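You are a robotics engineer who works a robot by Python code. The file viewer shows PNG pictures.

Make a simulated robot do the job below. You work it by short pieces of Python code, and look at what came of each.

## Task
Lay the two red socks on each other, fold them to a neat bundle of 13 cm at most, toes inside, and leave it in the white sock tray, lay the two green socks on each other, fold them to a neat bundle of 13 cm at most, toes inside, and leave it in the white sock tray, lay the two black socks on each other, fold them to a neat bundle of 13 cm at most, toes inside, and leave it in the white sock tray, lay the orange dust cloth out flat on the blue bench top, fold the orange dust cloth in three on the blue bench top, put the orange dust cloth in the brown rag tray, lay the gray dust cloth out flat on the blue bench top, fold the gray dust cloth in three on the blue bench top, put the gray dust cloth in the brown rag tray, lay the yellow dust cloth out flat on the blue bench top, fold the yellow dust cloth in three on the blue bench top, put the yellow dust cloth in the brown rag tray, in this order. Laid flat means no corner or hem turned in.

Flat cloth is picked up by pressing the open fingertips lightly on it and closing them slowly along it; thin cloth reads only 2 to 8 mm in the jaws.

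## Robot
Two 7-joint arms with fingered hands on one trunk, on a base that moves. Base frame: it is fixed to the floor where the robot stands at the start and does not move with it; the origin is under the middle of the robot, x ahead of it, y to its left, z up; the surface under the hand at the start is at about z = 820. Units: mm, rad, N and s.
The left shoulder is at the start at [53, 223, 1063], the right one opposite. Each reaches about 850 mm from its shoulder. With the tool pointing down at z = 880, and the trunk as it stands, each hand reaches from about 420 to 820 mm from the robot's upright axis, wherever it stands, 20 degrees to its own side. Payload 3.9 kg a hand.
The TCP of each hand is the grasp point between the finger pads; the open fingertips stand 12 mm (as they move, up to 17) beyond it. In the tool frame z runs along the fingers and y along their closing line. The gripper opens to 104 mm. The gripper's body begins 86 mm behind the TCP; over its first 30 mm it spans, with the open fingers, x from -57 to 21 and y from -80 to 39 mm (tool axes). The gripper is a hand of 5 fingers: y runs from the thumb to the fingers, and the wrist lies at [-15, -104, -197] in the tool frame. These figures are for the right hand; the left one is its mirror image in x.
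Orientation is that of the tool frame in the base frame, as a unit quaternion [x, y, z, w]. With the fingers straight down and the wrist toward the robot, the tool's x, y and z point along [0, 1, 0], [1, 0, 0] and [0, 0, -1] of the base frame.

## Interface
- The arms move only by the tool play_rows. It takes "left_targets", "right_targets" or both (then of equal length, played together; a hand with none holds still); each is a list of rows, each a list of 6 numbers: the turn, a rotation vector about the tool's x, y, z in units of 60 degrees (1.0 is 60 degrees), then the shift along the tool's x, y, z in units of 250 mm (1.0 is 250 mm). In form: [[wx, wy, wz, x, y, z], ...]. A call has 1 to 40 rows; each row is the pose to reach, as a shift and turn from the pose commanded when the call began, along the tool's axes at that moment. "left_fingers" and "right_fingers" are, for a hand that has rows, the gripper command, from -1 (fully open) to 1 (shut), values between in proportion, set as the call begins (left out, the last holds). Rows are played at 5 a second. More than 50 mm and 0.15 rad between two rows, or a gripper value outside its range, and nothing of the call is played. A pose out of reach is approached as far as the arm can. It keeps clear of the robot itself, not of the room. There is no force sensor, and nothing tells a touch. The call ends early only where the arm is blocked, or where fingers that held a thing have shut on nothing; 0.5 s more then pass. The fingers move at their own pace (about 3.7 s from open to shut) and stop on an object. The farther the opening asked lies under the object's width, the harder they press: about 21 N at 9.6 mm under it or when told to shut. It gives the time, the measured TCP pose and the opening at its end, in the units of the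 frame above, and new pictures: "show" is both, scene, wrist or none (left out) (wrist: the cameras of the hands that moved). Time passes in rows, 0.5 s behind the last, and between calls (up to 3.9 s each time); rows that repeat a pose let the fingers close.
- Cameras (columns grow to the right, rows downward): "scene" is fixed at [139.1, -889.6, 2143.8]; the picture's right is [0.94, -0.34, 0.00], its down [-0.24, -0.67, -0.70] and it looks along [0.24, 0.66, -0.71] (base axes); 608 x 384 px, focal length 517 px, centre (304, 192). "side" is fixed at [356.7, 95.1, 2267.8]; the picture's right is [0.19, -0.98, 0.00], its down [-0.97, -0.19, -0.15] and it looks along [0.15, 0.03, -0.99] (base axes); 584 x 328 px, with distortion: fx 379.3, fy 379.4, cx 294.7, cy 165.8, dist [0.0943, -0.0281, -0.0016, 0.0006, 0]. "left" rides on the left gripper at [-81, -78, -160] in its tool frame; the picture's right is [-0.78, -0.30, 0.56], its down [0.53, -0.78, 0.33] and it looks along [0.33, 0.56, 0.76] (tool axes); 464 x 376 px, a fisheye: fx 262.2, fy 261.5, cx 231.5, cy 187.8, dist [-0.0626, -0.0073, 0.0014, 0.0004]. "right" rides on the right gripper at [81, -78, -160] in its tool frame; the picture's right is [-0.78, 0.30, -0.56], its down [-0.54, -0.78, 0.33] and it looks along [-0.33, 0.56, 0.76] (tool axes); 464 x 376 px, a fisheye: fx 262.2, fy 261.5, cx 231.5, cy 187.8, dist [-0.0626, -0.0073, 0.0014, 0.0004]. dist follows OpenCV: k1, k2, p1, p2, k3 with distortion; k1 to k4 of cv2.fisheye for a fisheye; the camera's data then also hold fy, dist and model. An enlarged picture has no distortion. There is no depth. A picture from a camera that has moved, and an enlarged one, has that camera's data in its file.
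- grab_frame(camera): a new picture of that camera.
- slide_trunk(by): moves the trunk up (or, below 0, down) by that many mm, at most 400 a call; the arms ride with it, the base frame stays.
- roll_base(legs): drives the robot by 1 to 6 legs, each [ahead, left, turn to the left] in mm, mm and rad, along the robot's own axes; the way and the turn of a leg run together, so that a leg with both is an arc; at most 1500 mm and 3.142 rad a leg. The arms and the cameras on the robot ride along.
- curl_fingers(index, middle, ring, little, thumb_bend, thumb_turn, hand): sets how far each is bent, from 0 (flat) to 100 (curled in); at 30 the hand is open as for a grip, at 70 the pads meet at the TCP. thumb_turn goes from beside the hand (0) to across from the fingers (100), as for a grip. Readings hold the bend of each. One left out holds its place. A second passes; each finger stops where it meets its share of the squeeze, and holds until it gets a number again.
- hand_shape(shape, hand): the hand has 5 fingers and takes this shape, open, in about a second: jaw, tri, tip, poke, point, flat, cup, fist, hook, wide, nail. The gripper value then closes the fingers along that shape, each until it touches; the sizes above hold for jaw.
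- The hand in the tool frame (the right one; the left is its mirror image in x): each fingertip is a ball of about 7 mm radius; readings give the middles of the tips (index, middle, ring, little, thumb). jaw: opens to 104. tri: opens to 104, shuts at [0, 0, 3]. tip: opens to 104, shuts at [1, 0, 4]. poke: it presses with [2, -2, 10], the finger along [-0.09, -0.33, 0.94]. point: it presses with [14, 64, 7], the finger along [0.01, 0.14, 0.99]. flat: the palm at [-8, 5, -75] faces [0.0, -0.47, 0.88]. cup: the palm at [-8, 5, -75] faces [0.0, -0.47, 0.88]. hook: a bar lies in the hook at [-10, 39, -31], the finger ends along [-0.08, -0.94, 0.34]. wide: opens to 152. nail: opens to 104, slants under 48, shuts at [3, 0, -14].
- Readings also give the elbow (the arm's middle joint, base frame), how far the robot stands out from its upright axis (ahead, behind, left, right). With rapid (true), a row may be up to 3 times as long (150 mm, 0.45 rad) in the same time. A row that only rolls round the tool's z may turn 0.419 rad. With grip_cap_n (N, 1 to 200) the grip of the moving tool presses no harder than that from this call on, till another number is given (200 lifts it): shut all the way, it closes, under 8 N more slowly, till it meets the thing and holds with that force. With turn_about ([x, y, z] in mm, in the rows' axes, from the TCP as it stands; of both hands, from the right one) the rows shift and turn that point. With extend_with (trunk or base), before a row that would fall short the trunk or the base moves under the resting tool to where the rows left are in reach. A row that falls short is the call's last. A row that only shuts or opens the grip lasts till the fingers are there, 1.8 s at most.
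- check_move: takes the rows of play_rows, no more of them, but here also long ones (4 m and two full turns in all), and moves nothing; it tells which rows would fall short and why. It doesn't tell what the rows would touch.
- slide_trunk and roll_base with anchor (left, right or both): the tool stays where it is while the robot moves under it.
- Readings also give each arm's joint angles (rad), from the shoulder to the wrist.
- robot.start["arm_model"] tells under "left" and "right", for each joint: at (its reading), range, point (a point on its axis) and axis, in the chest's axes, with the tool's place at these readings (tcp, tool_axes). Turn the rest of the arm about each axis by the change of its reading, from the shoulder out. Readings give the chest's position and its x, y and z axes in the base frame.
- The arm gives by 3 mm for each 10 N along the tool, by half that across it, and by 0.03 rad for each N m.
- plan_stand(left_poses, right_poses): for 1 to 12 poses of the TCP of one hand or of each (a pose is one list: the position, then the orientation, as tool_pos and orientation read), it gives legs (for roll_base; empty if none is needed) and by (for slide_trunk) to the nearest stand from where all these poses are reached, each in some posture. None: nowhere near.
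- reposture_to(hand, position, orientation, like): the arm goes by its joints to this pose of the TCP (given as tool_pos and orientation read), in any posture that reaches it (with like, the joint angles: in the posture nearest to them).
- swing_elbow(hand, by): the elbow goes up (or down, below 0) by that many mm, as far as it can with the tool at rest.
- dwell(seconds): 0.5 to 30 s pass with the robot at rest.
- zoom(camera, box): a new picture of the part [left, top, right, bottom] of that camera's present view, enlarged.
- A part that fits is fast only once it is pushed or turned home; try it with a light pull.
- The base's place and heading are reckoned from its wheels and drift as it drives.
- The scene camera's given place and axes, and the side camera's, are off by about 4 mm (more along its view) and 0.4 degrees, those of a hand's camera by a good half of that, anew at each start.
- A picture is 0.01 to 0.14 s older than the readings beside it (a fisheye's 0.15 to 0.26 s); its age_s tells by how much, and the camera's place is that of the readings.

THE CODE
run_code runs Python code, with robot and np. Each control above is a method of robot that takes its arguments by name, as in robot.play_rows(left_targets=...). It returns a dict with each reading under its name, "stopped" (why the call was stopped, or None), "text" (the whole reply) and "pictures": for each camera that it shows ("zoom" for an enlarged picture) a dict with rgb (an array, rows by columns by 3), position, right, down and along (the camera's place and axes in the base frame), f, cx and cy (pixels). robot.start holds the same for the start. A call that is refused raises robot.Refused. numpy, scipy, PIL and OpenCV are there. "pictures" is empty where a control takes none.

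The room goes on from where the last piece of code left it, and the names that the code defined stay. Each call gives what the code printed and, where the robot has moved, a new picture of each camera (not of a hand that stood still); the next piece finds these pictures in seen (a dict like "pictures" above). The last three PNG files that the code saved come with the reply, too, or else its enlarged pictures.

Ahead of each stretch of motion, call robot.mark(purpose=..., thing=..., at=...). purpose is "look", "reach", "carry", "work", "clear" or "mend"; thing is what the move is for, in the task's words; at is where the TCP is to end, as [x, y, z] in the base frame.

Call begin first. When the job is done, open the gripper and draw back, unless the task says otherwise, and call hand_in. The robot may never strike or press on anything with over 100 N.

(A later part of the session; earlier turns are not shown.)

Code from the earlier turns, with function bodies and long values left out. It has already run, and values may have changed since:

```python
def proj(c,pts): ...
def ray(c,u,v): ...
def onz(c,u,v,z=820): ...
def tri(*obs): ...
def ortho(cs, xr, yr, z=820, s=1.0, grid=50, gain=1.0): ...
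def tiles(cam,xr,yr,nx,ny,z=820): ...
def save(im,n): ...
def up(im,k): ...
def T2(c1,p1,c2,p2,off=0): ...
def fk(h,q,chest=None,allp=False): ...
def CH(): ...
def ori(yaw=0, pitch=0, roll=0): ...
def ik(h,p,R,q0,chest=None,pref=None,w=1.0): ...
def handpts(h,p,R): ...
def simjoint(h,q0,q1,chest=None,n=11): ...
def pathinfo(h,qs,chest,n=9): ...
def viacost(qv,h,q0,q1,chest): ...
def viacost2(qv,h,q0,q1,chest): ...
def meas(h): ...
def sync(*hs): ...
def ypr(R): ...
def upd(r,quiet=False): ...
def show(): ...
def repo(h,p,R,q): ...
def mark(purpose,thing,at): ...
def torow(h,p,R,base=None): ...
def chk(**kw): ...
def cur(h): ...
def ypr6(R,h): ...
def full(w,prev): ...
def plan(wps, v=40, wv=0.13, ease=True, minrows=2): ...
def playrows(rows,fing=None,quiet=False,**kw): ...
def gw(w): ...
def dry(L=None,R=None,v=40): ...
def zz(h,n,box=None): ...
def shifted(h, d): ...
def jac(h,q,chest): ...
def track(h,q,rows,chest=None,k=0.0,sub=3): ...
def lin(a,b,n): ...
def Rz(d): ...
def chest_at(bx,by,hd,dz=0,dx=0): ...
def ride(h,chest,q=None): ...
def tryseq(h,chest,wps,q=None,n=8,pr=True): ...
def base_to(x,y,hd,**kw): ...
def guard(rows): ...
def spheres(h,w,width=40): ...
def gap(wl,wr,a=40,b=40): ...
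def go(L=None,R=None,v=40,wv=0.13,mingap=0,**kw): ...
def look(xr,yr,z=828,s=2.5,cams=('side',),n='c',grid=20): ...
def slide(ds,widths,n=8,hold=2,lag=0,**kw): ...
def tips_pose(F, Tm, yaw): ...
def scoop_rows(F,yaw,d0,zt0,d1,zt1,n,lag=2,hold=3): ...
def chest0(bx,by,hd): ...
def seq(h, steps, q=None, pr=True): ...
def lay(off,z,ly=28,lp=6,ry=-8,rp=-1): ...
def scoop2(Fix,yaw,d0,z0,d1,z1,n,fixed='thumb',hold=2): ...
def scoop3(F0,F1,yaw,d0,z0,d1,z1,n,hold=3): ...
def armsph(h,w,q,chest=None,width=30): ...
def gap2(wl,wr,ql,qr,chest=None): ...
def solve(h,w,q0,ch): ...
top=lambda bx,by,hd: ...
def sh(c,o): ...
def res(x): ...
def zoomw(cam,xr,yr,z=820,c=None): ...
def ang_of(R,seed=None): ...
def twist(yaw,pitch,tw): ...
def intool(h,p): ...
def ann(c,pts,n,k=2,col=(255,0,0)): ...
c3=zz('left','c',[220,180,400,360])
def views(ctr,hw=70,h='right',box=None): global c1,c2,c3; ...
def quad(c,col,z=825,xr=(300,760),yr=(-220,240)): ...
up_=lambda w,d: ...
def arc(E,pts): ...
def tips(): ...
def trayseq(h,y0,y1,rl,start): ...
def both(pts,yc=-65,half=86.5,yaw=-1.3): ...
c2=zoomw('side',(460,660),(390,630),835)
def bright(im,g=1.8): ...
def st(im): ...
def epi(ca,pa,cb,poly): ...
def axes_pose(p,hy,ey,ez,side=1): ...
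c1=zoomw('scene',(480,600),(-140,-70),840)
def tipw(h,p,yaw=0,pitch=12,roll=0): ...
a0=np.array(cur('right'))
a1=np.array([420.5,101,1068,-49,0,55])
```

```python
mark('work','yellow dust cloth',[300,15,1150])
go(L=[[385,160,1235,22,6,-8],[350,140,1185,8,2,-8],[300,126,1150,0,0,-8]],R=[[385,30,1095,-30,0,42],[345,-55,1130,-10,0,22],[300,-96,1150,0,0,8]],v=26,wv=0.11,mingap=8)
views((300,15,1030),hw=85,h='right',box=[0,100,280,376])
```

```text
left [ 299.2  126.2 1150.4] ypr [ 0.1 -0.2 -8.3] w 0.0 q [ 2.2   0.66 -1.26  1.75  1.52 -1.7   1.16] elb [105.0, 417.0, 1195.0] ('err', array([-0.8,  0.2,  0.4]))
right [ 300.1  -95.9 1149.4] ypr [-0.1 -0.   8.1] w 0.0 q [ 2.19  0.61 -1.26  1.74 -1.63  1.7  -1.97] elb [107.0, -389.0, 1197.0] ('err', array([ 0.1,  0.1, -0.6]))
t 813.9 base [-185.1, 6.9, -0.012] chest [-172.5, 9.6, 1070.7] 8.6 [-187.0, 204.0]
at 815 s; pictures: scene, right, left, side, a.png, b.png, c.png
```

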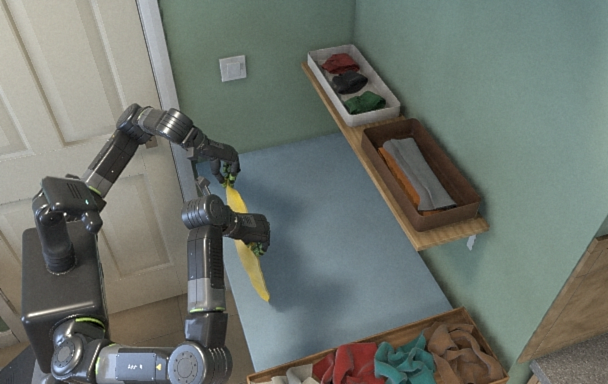

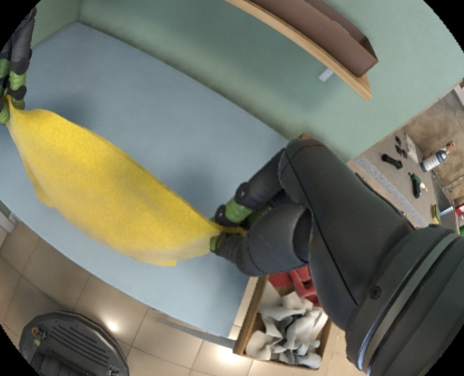

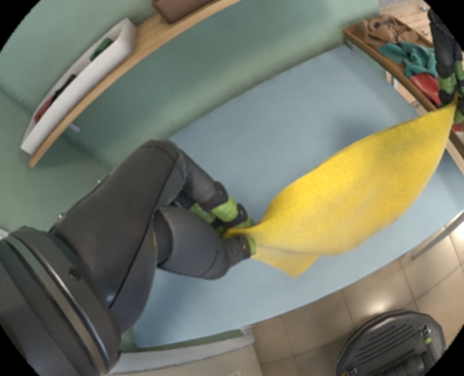

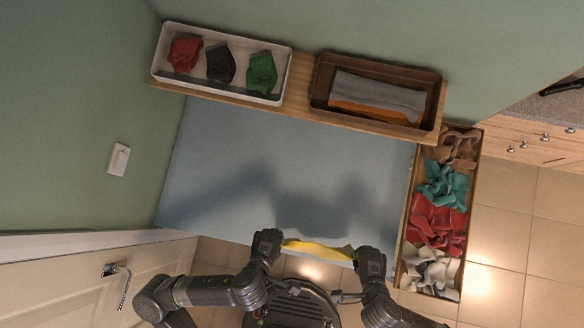

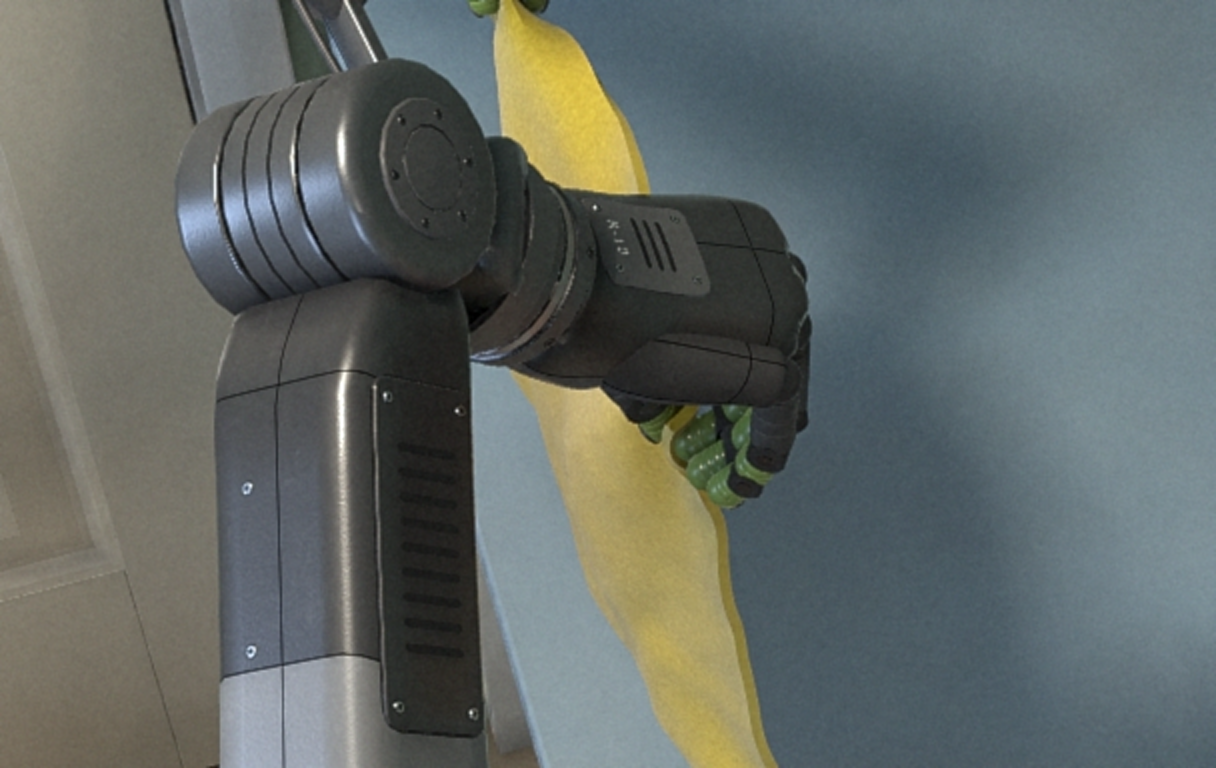

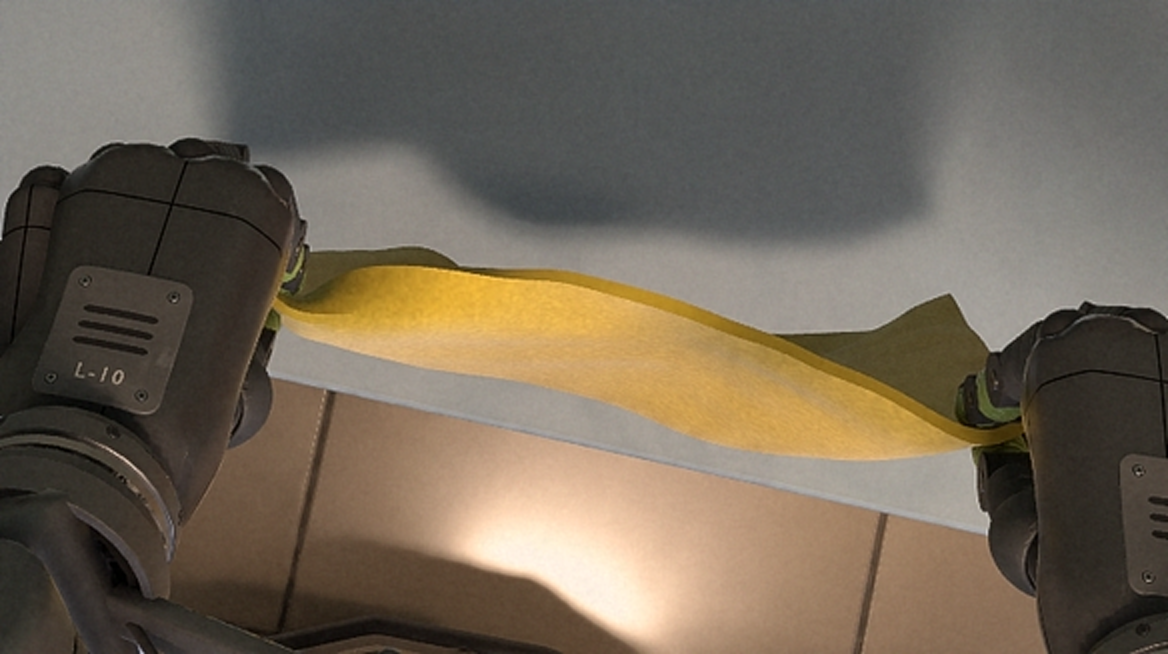

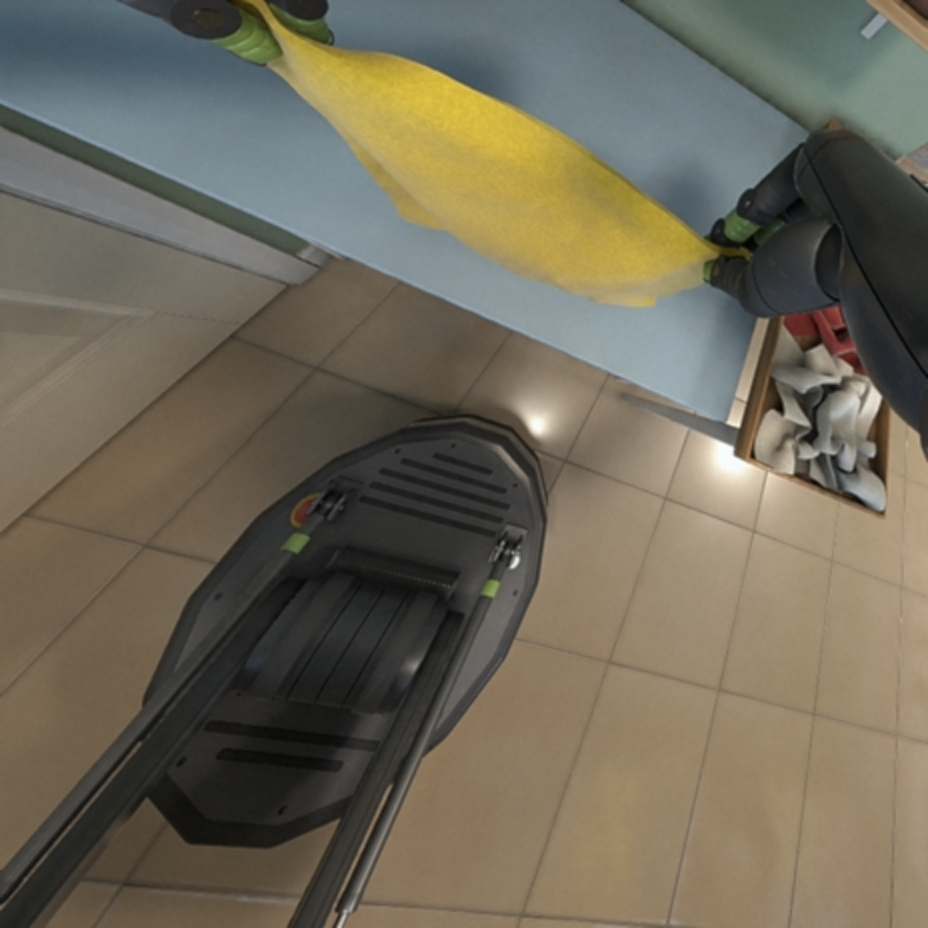

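```python
def two(pts,yc=15,half=114.5,rl=6): return dict(L=[[x,yc+half,z,0,p,-rl] for x,z,p in pts],R=[[x,yc-half,z,0,p,rl] for x,z,p in pts])
mark('work','yellow dust cloth',[440,15,925])
go(**two([(250,1148,0),(195,1110,0),(190,1040,0),(300,985,0),(440,925,0)]),v=[14,16,14,22,24],mingap=8)
look((180,520),(-170,200),z=828,s=2.2,cams=('side','scene'),n='a');
```

```text
left [439.6 129.3 925. ] ypr [-0.1 -0.2 -6.2] w 0.0 q [ 1.78  0.61 -1.48  1.57  1.13 -1.25  1.05] elb [147.0, 402.0, 1084.0] ('err', array([-0.4, -0.2,  0. ]))
right [439.9 -99.7 924.3] ypr [-0.1 -0.   5.8] w 0.0 q [ 1.79  0.56 -1.5   1.55 -2.02  1.25 -2.07] elb [149.0, -374.0, 1086.0] ('err', array([-0.1, -0.2, -0.7]))
t 821.0 base [-185.1, 6.9, -0.012] chest [-171.1, 9.5, 1070.4] 8.7 [-187.0, 204.0]
at 821 s; pictures: scene, right, left, side, a.png
```

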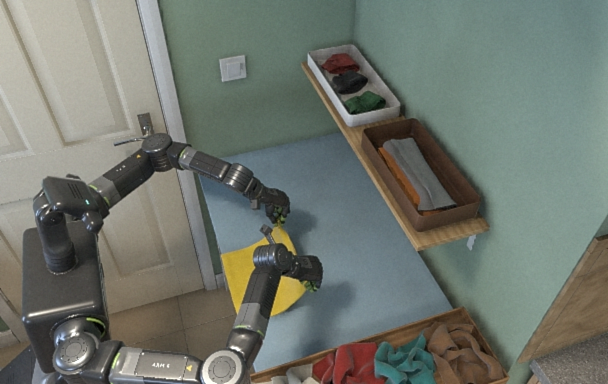

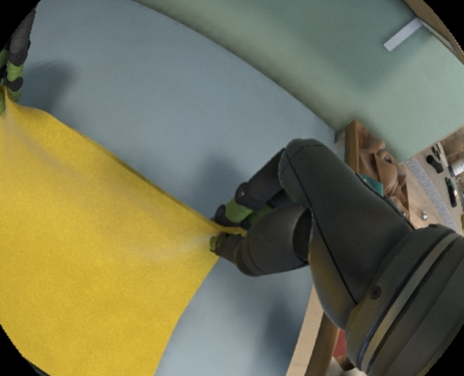

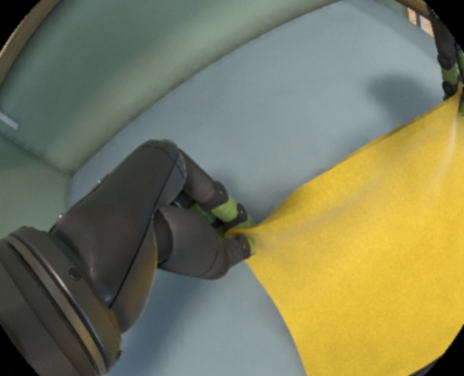

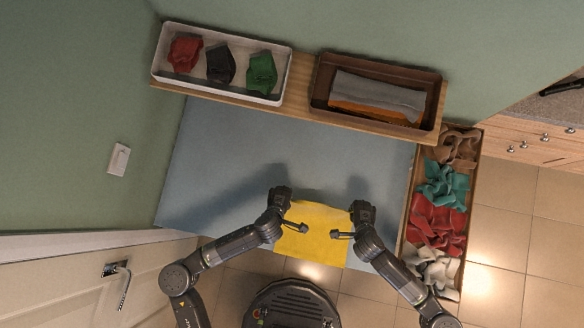

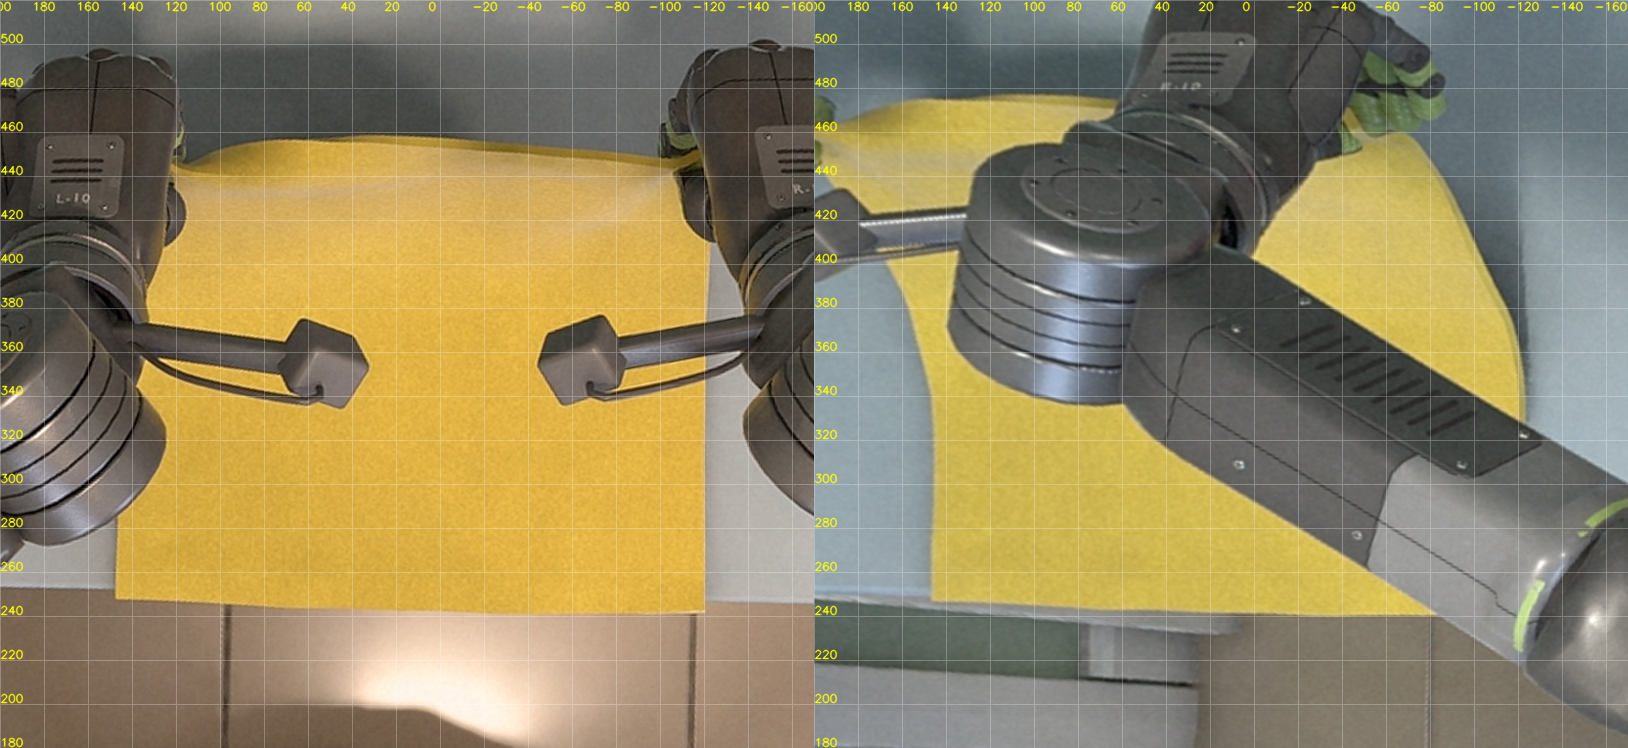

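```python
base_to(-30,0,0,anchor='both')
mark('work','yellow dust cloth',[648,15,843])
go(**two([(530,882,-6),(610,852,-14),(648,843,-20)],rl=3),v=[22,18,10],mingap=8)
tips()
zl=zz('left','b',[170,150,330,310]); zr=zz('right','c',[134,150,294,310])
look((380,720),(-170,200),z=828,s=2.2,cams=('side','scene'),n='a');
```

```text
left [437.  126.2 925.6] ypr [ 0.   0.  -6.2] w 0.0 q [ 1.82  0.83 -1.48  2.2   1.11 -1.44  1.42] elb [252.0, 454.0, 1089.0] ('err', array([0., 0., 0.]))
right [ 437.7 -102.2  924.4] ypr [-0.2 -0.   6.2] w 0.0 q [ 1.83  0.76 -1.49  2.18 -2.05  1.47 -1.67] elb [269.0, -433.0, 1093.0] ('err', array([0., 0., 0.]))
t 824.8 base [-35.3, 0.6, -0.0] chest [-18.7, 1.1, 1069.0] 8.7 [-187.0, 205.0]
left [648.3 129.2 842.9] ypr [  0.1 -19.8  -3. ] w 0.0 q [ 1.69  0.25 -1.48  0.77  1.38 -1.32  0.54] elb [340.0, 287.0, 1056.0] ('err', array([ 0.3, -0.3, -0.1]))
right [648.3 -99.7 843.3] ypr [ -0.3 -19.7   3.1] w 0.0 q [ 1.7   0.2  -1.5   0.75 -1.75  1.31 -2.57] elb [344.0, -267.0, 1059.0] ('err', array([ 0.3, -0.2,  0.3]))
t 829.0 base [-35.5, 0.6, -0.0] chest [-17.2, 1.7, 1069.0] 8.8 [-187.0, 205.0]
left [[651.0, 122.1, 836.2], [648.5, 139.1, 838.3], [647.1, 157.3, 841.9], [654.3, 173.3, 851.0], [638.8, 129.2, 842.8]]
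right [[649.1, -93.1, 839.2], [647.3, -111.6, 838.6], [648.4, -126.0, 841.9], [654.3, -143.3, 851.5], [639.6, -99.6, 843.6]]
at 829 s; pictures: scene, right, left, side, b.png, c.png, a.png
```

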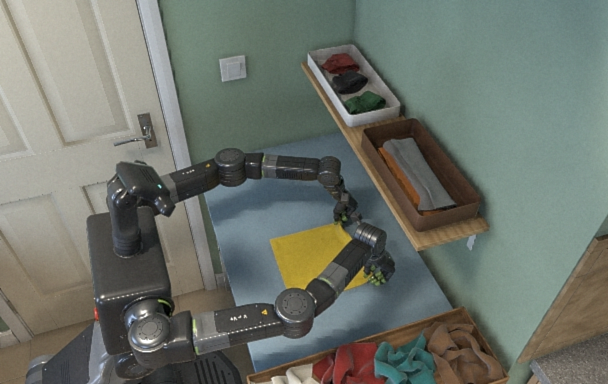

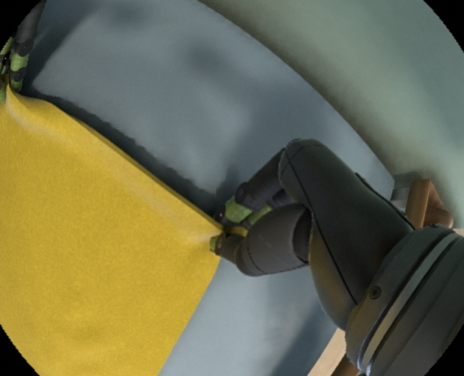

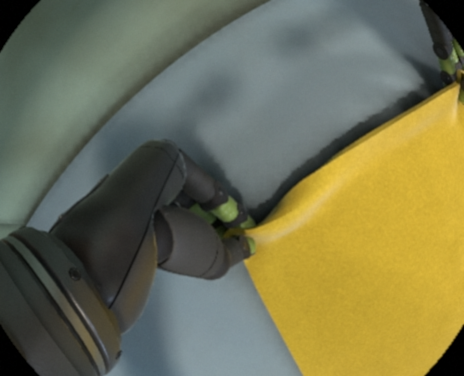

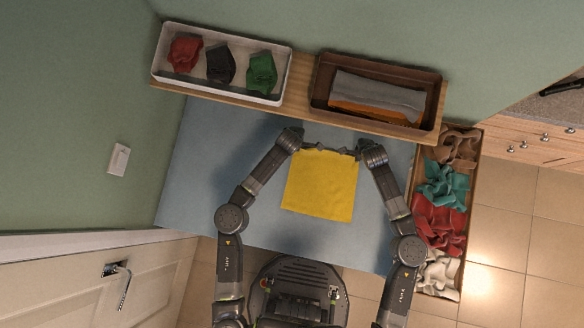

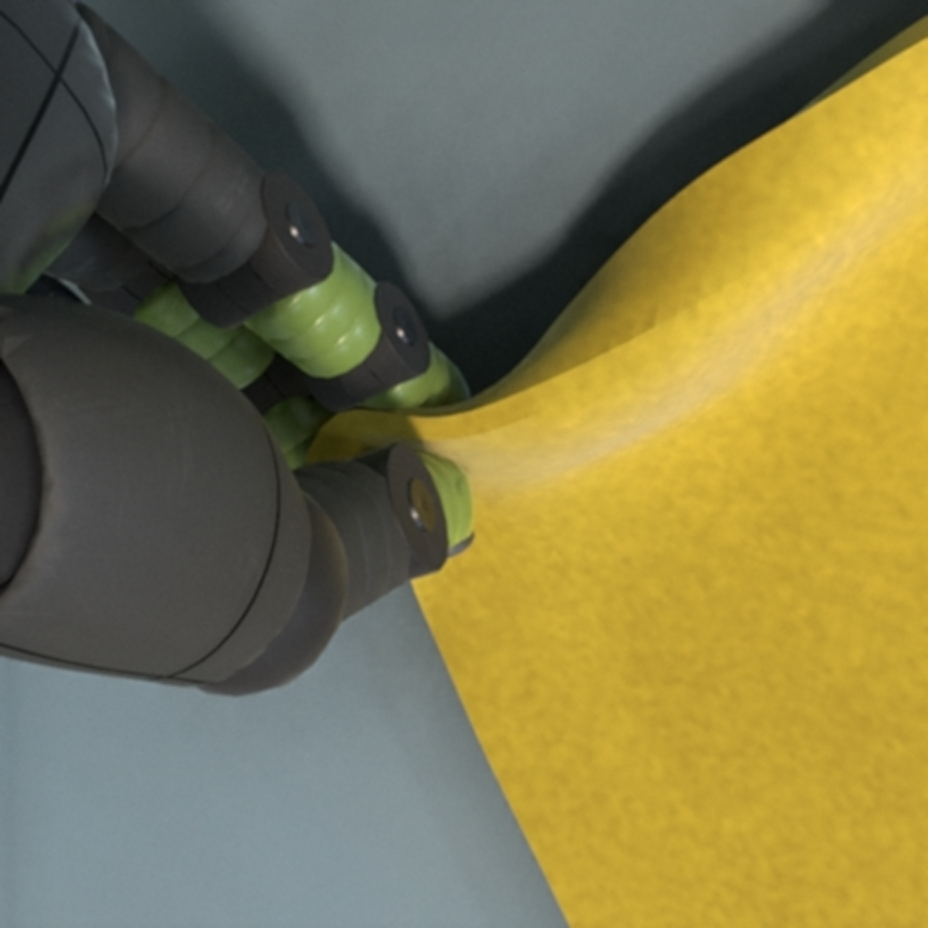

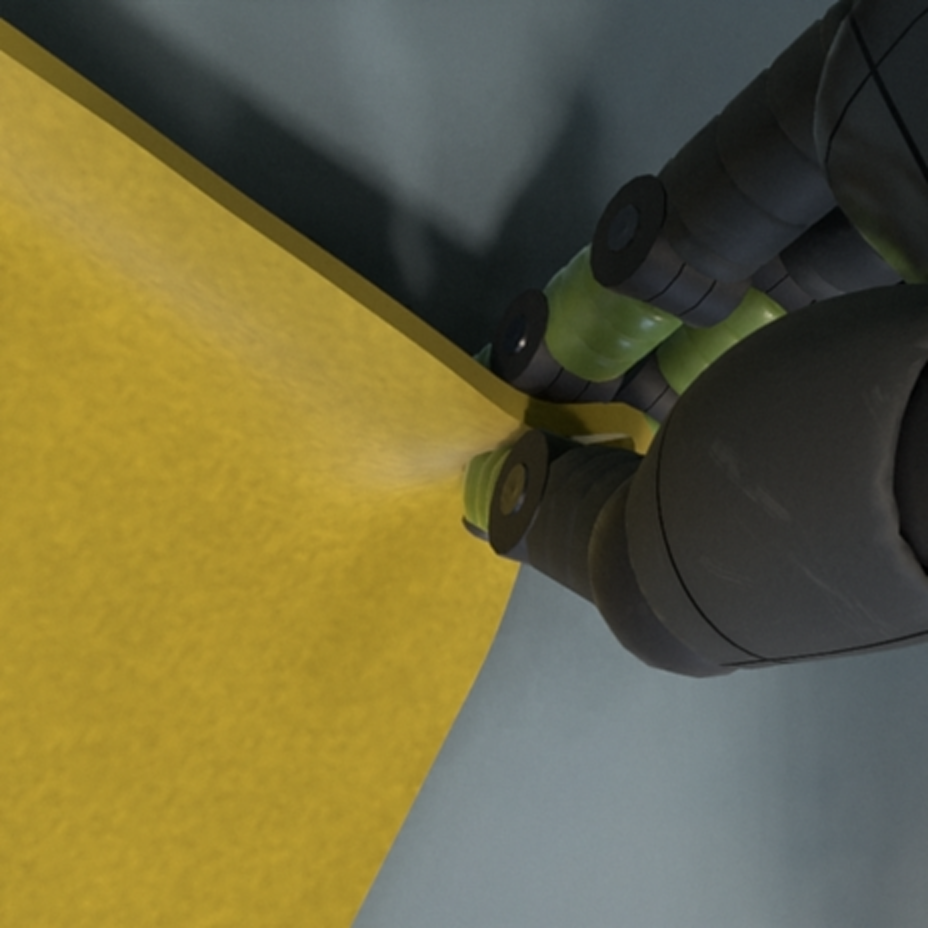

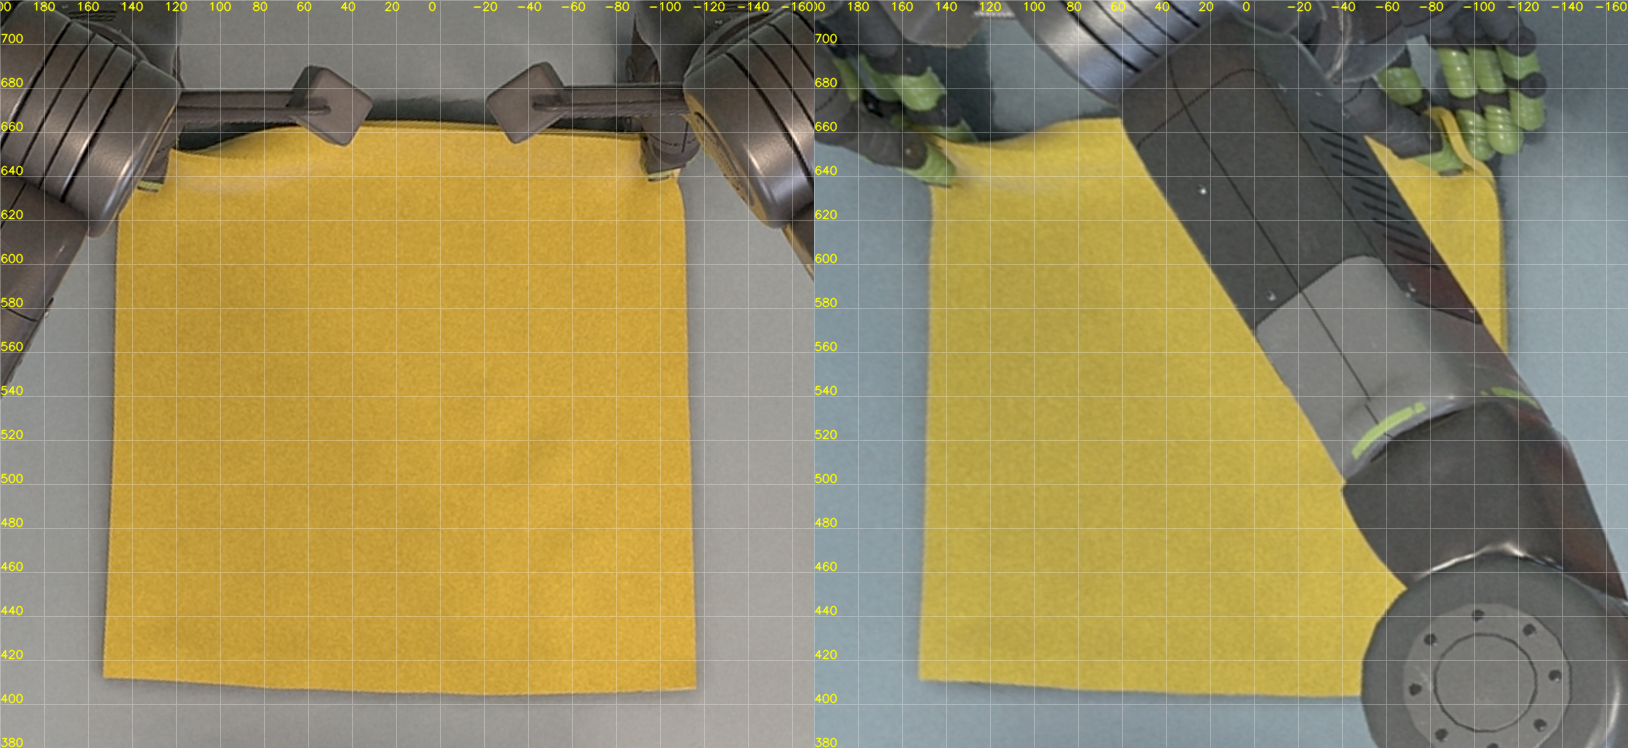

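```python
mark('clear','yellow dust cloth',[500,15,915])
go(L=[[662,132,846,0,-18,-3],[668,138,862,0,-14,-3]],R=[[663,-103,846,0,-18,3],[670,-108,862,0,-14,3]],v=[2.2,5],wl=36,wr=36,mingap=8,quiet=True)
go(L=[[640,145,895,0,-8,0],[500,155,915,0,0,0]],R=[[640,-115,895,0,-8,0],[500,-125,915,0,0,0]],v=[18,30],wl=45,wr=45,mingap=8)
look((380,720),(-170,200),z=825,s=2.2,cams=('side','scene'),n='a');
look((380,720),(-170,200),z=825,s=2.2,cams=('left','right'),n='b');
```

```text
left [501.3 155.2 915.3] ypr [0. 0. 0.] w 42.6 q [ 1.84  0.78 -1.56  1.96  1.09 -1.39  1.22] elb [262.0, 442.0, 1095.0] ('err', array([1.3, 0.2, 0.3]))
right [ 499.9 -125.4  915.1] ypr [-0.2  0.  -0.2] w 42.9 q [ 1.85  0.71 -1.56  1.95 -2.07  1.42 -1.86] elb [278.0, -420.0, 1097.0] ('err', array([-0.1, -0.4,  0.1]))
t 835.5 base [-35.5, 0.6, -0.0] chest [-19.0, 1.6, 1069.6] 8.7 [-187.0, 205.0]
at 835 s; pictures: scene, right, left, side, a.png, b.png
```

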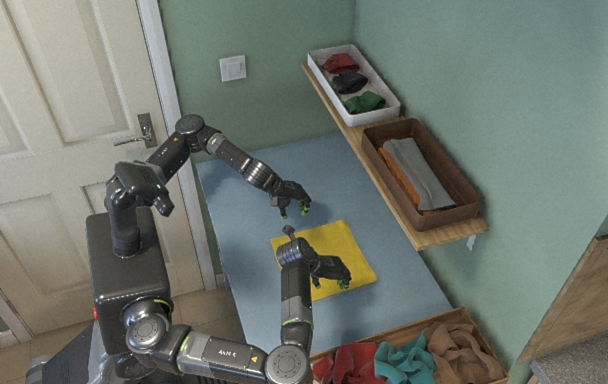

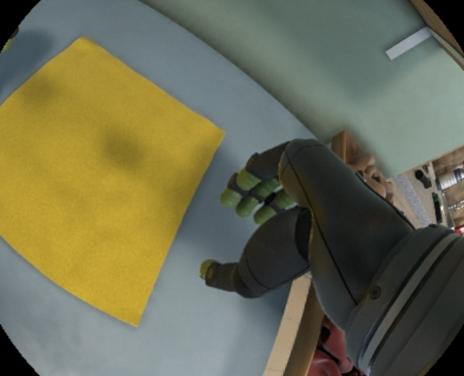

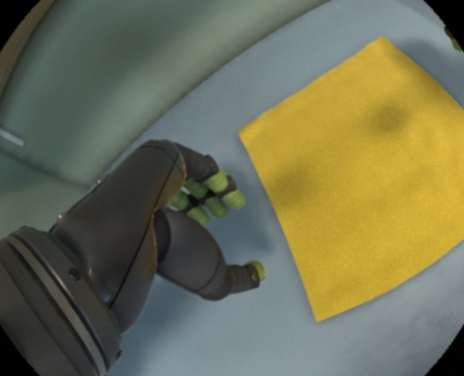

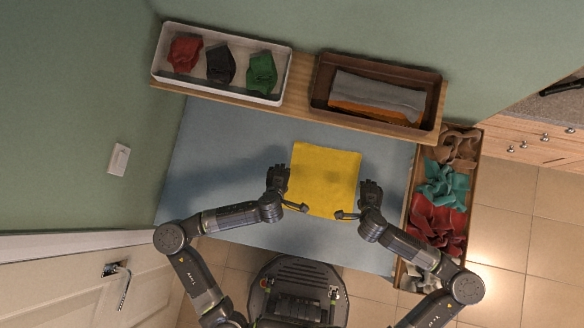

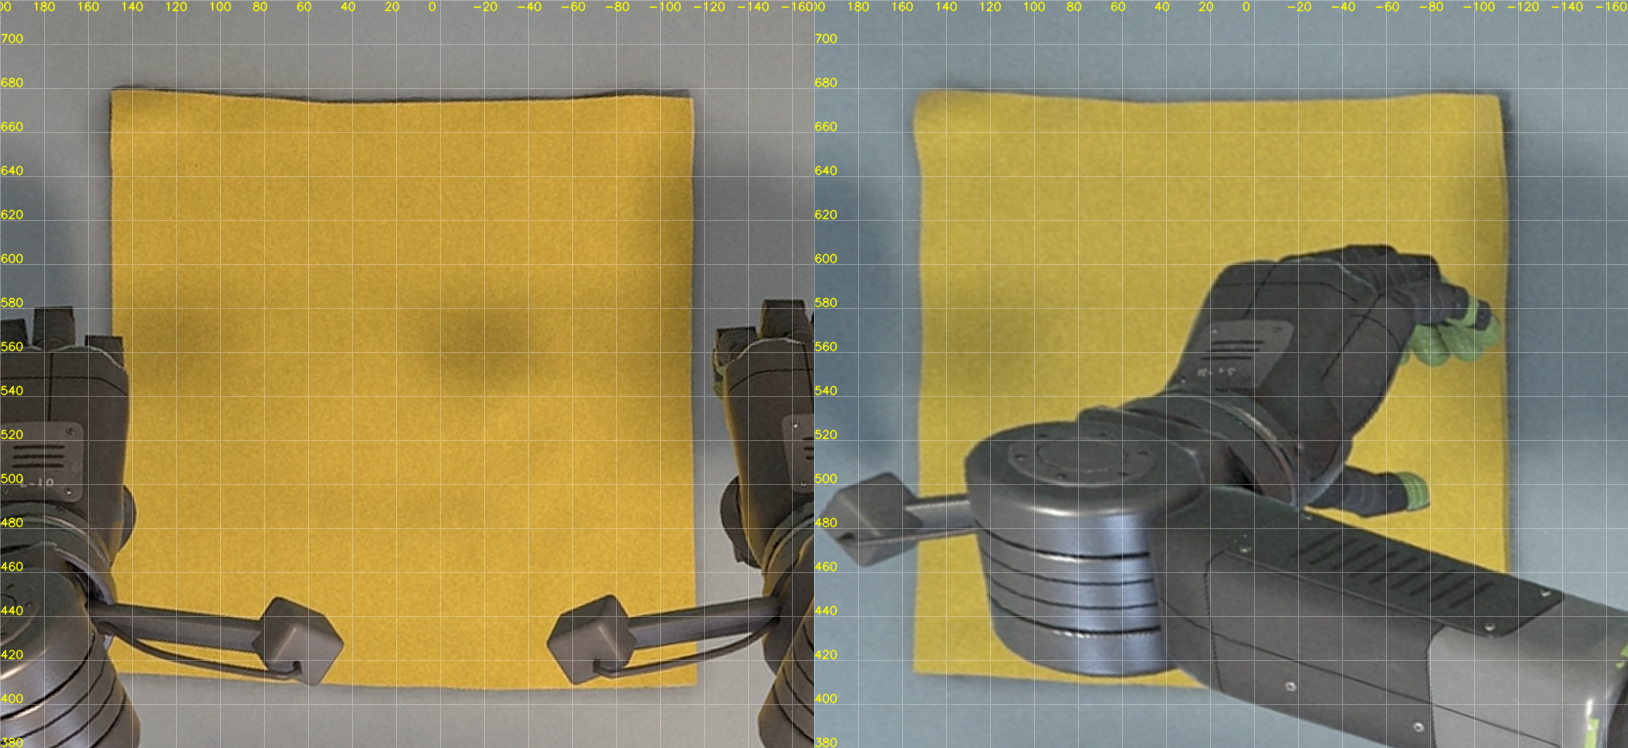

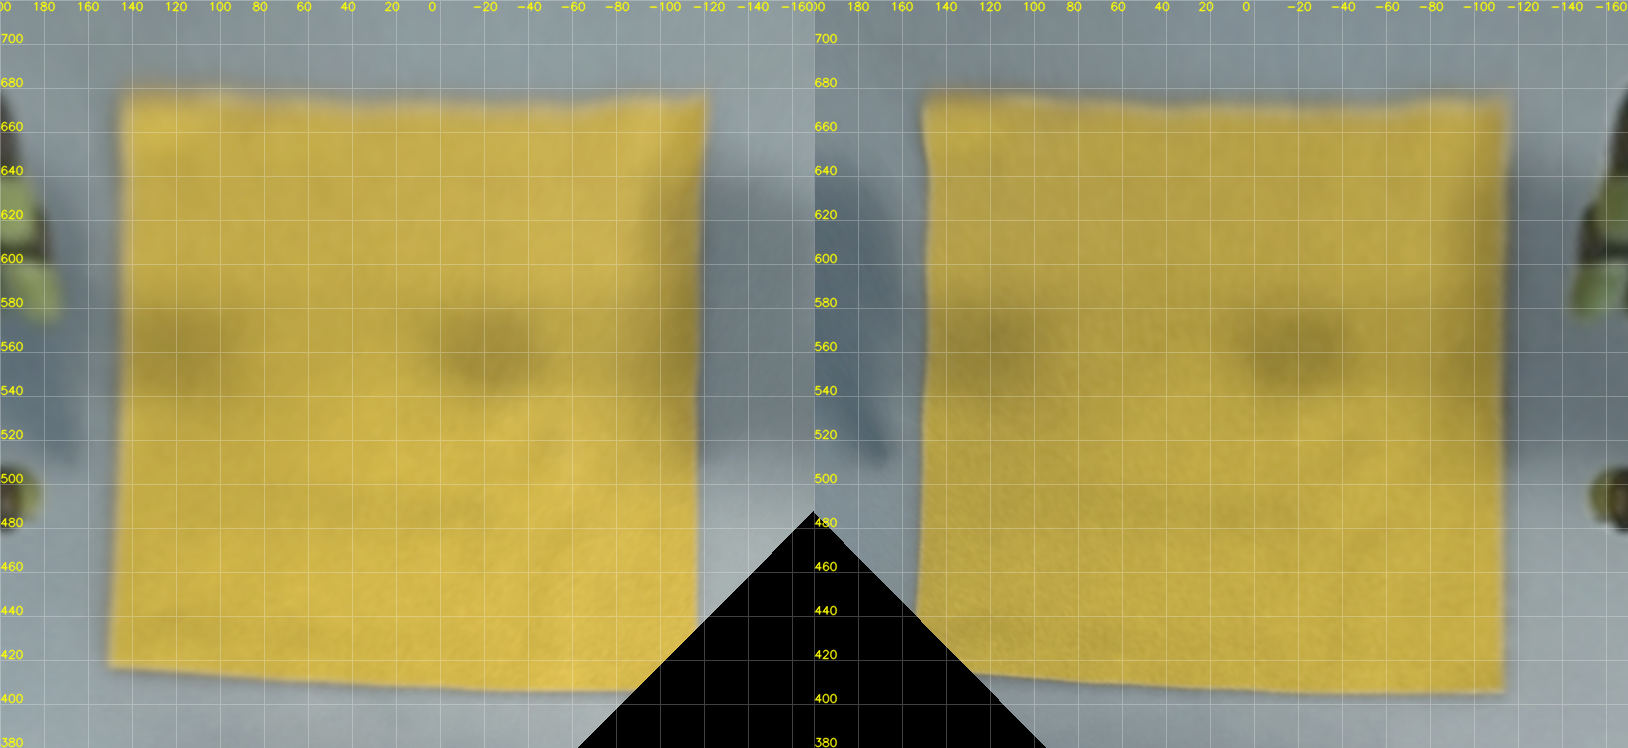

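```python
z1=zoomw('scene',(630,700),(90,170),825); save(up(st(z1['rgb']),2),'a')
z1=zoomw('scene',(630,700),(-135,-60),825); save(up(st(z1['rgb']),2),'b')
z1=zoomw('left',(620,700),(90,170),825,robot.grab_frame(camera='left')['pictures']['left']); save(up(st(z1['rgb']),2),'c')
```

```text
at 835 s; pictures: a.png, b.png, c.png
```

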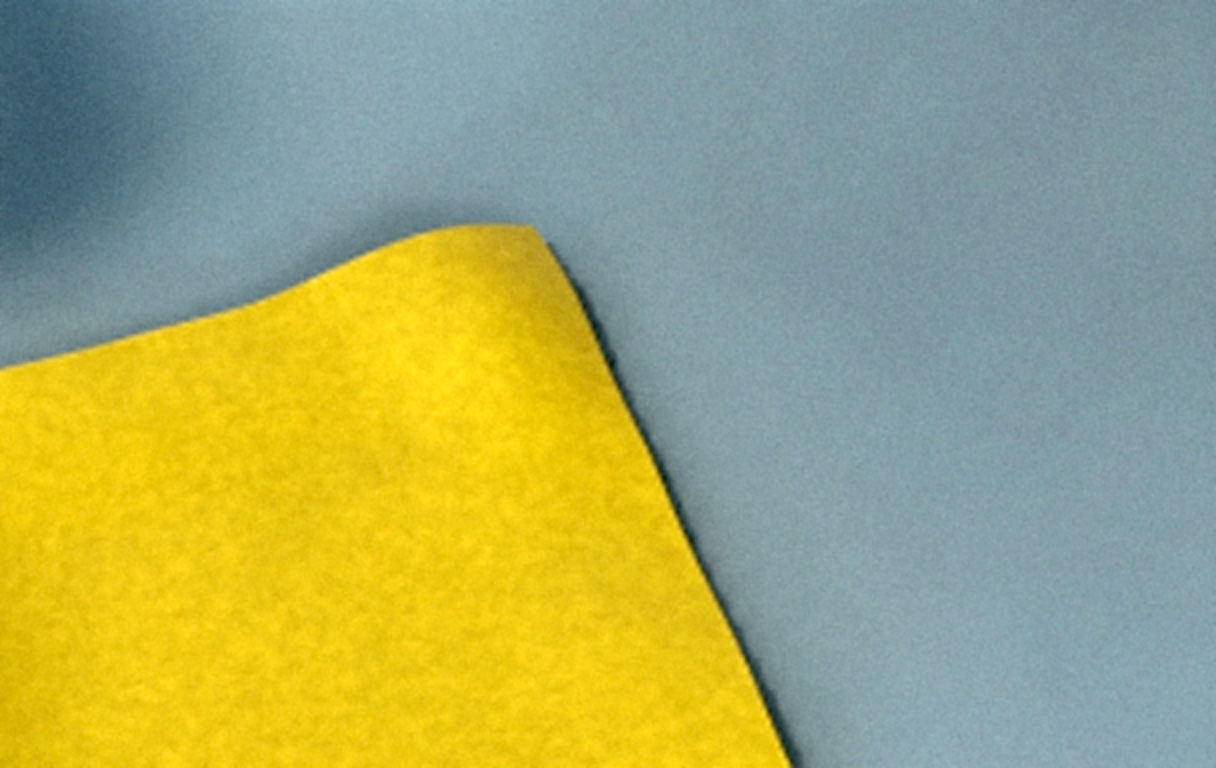

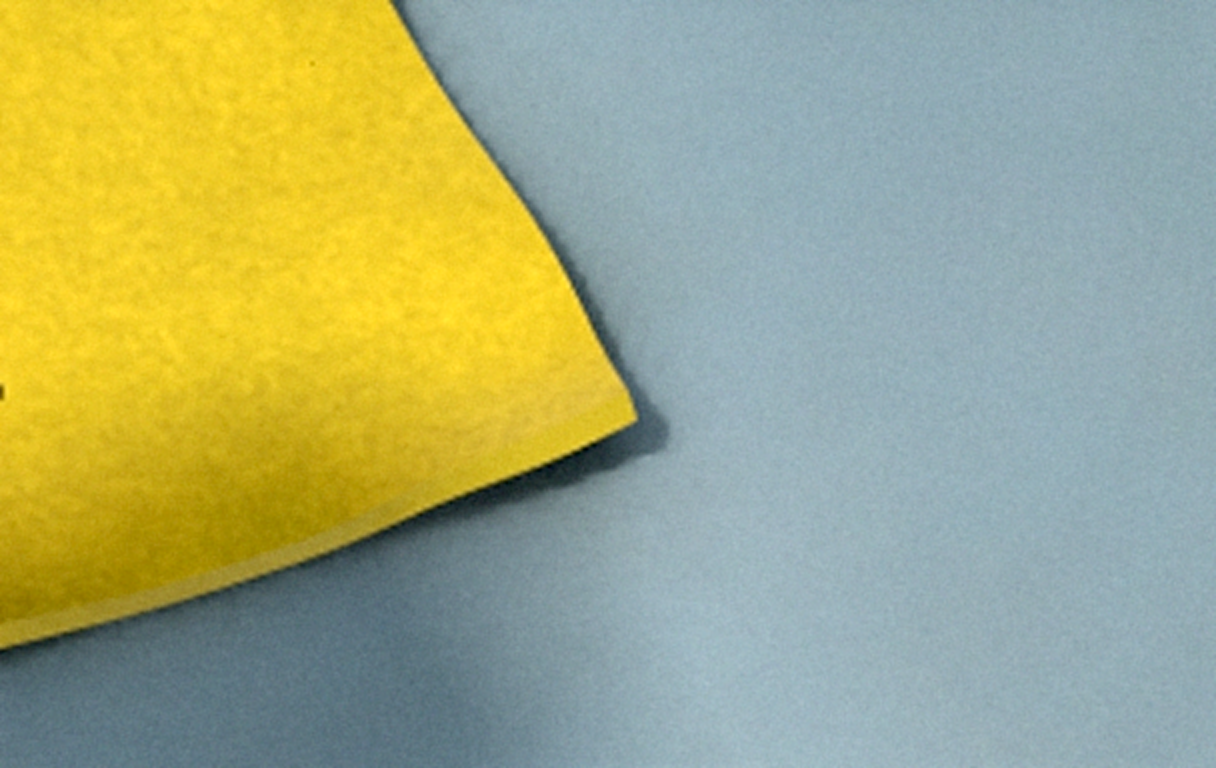

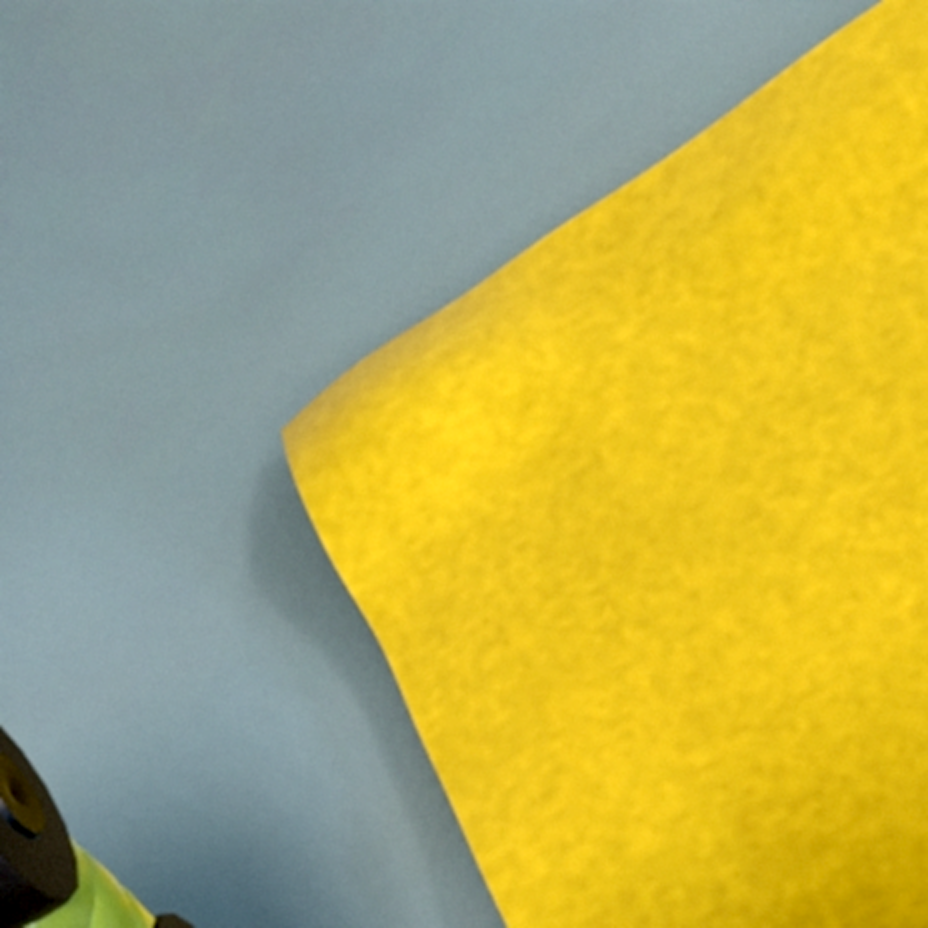

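```python
yw=-0.5; u=np.array([np.cos(np.radians(yw)),np.sin(np.radians(yw)),0])
EL=np.array([414.5,131,830.5]); ER=np.array([405.5,-94,830.5])
rl=scoop3(EL+48*u,EL+47*u,yw,59,826.4,20,828.3,8); rr=scoop3(ER+48*u,ER+47*u,yw,59,826.4,20,828.3,8)
mark('reach','yellow dust cloth',list((rl[-1][:3]+rr[-1][:3])/2))
go(L=[up_(rl[0],22),list(rl[0])],R=[up_(rr[0],22),list(rr[0])],v=[22,7],mingap=8)
tips()
zl=zz('left','b',[170,170,320,320]); zr=zz('right','c',[144,170,294,320])
```

```text
left [433.6 130.9 834.1] ypr [-0.6  4.1  0. ] w 43.2 q [ 1.68  0.79 -1.68  2.25  0.74 -1.43  1.54] elb [262.0, 444.0, 1053.0] ('err', array([0.8, 0.1, 2.2]))
right [424.2 -93.9 834.4] ypr [-0.5  3.8 -0.2] w 43.9 q [ 1.71  0.67 -1.7   2.24 -2.38  1.51 -1.49] elb [289.0, -408.0, 1058.0] ('err', array([0.4, 0.3, 2.5]))
t 837.9 base [-35.5, 0.6, -0.0] chest [-20.4, 1.7, 1069.9] 8.6 [-187.0, 205.0]
left [[462.5, 124.0, 831.8], [463.3, 141.5, 831.7], [464.0, 158.6, 835.5], [464.8, 174.0, 849.8], [404.3, 131.6, 828.5]]
right [[454.1, -88.4, 831.8], [454.3, -105.4, 832.5], [453.6, -122.3, 835.1], [454.7, -137.6, 848.6], [394.3, -94.6, 828.8]]
at 838 s; pictures: scene, right, left, side, b.png, c.png
```

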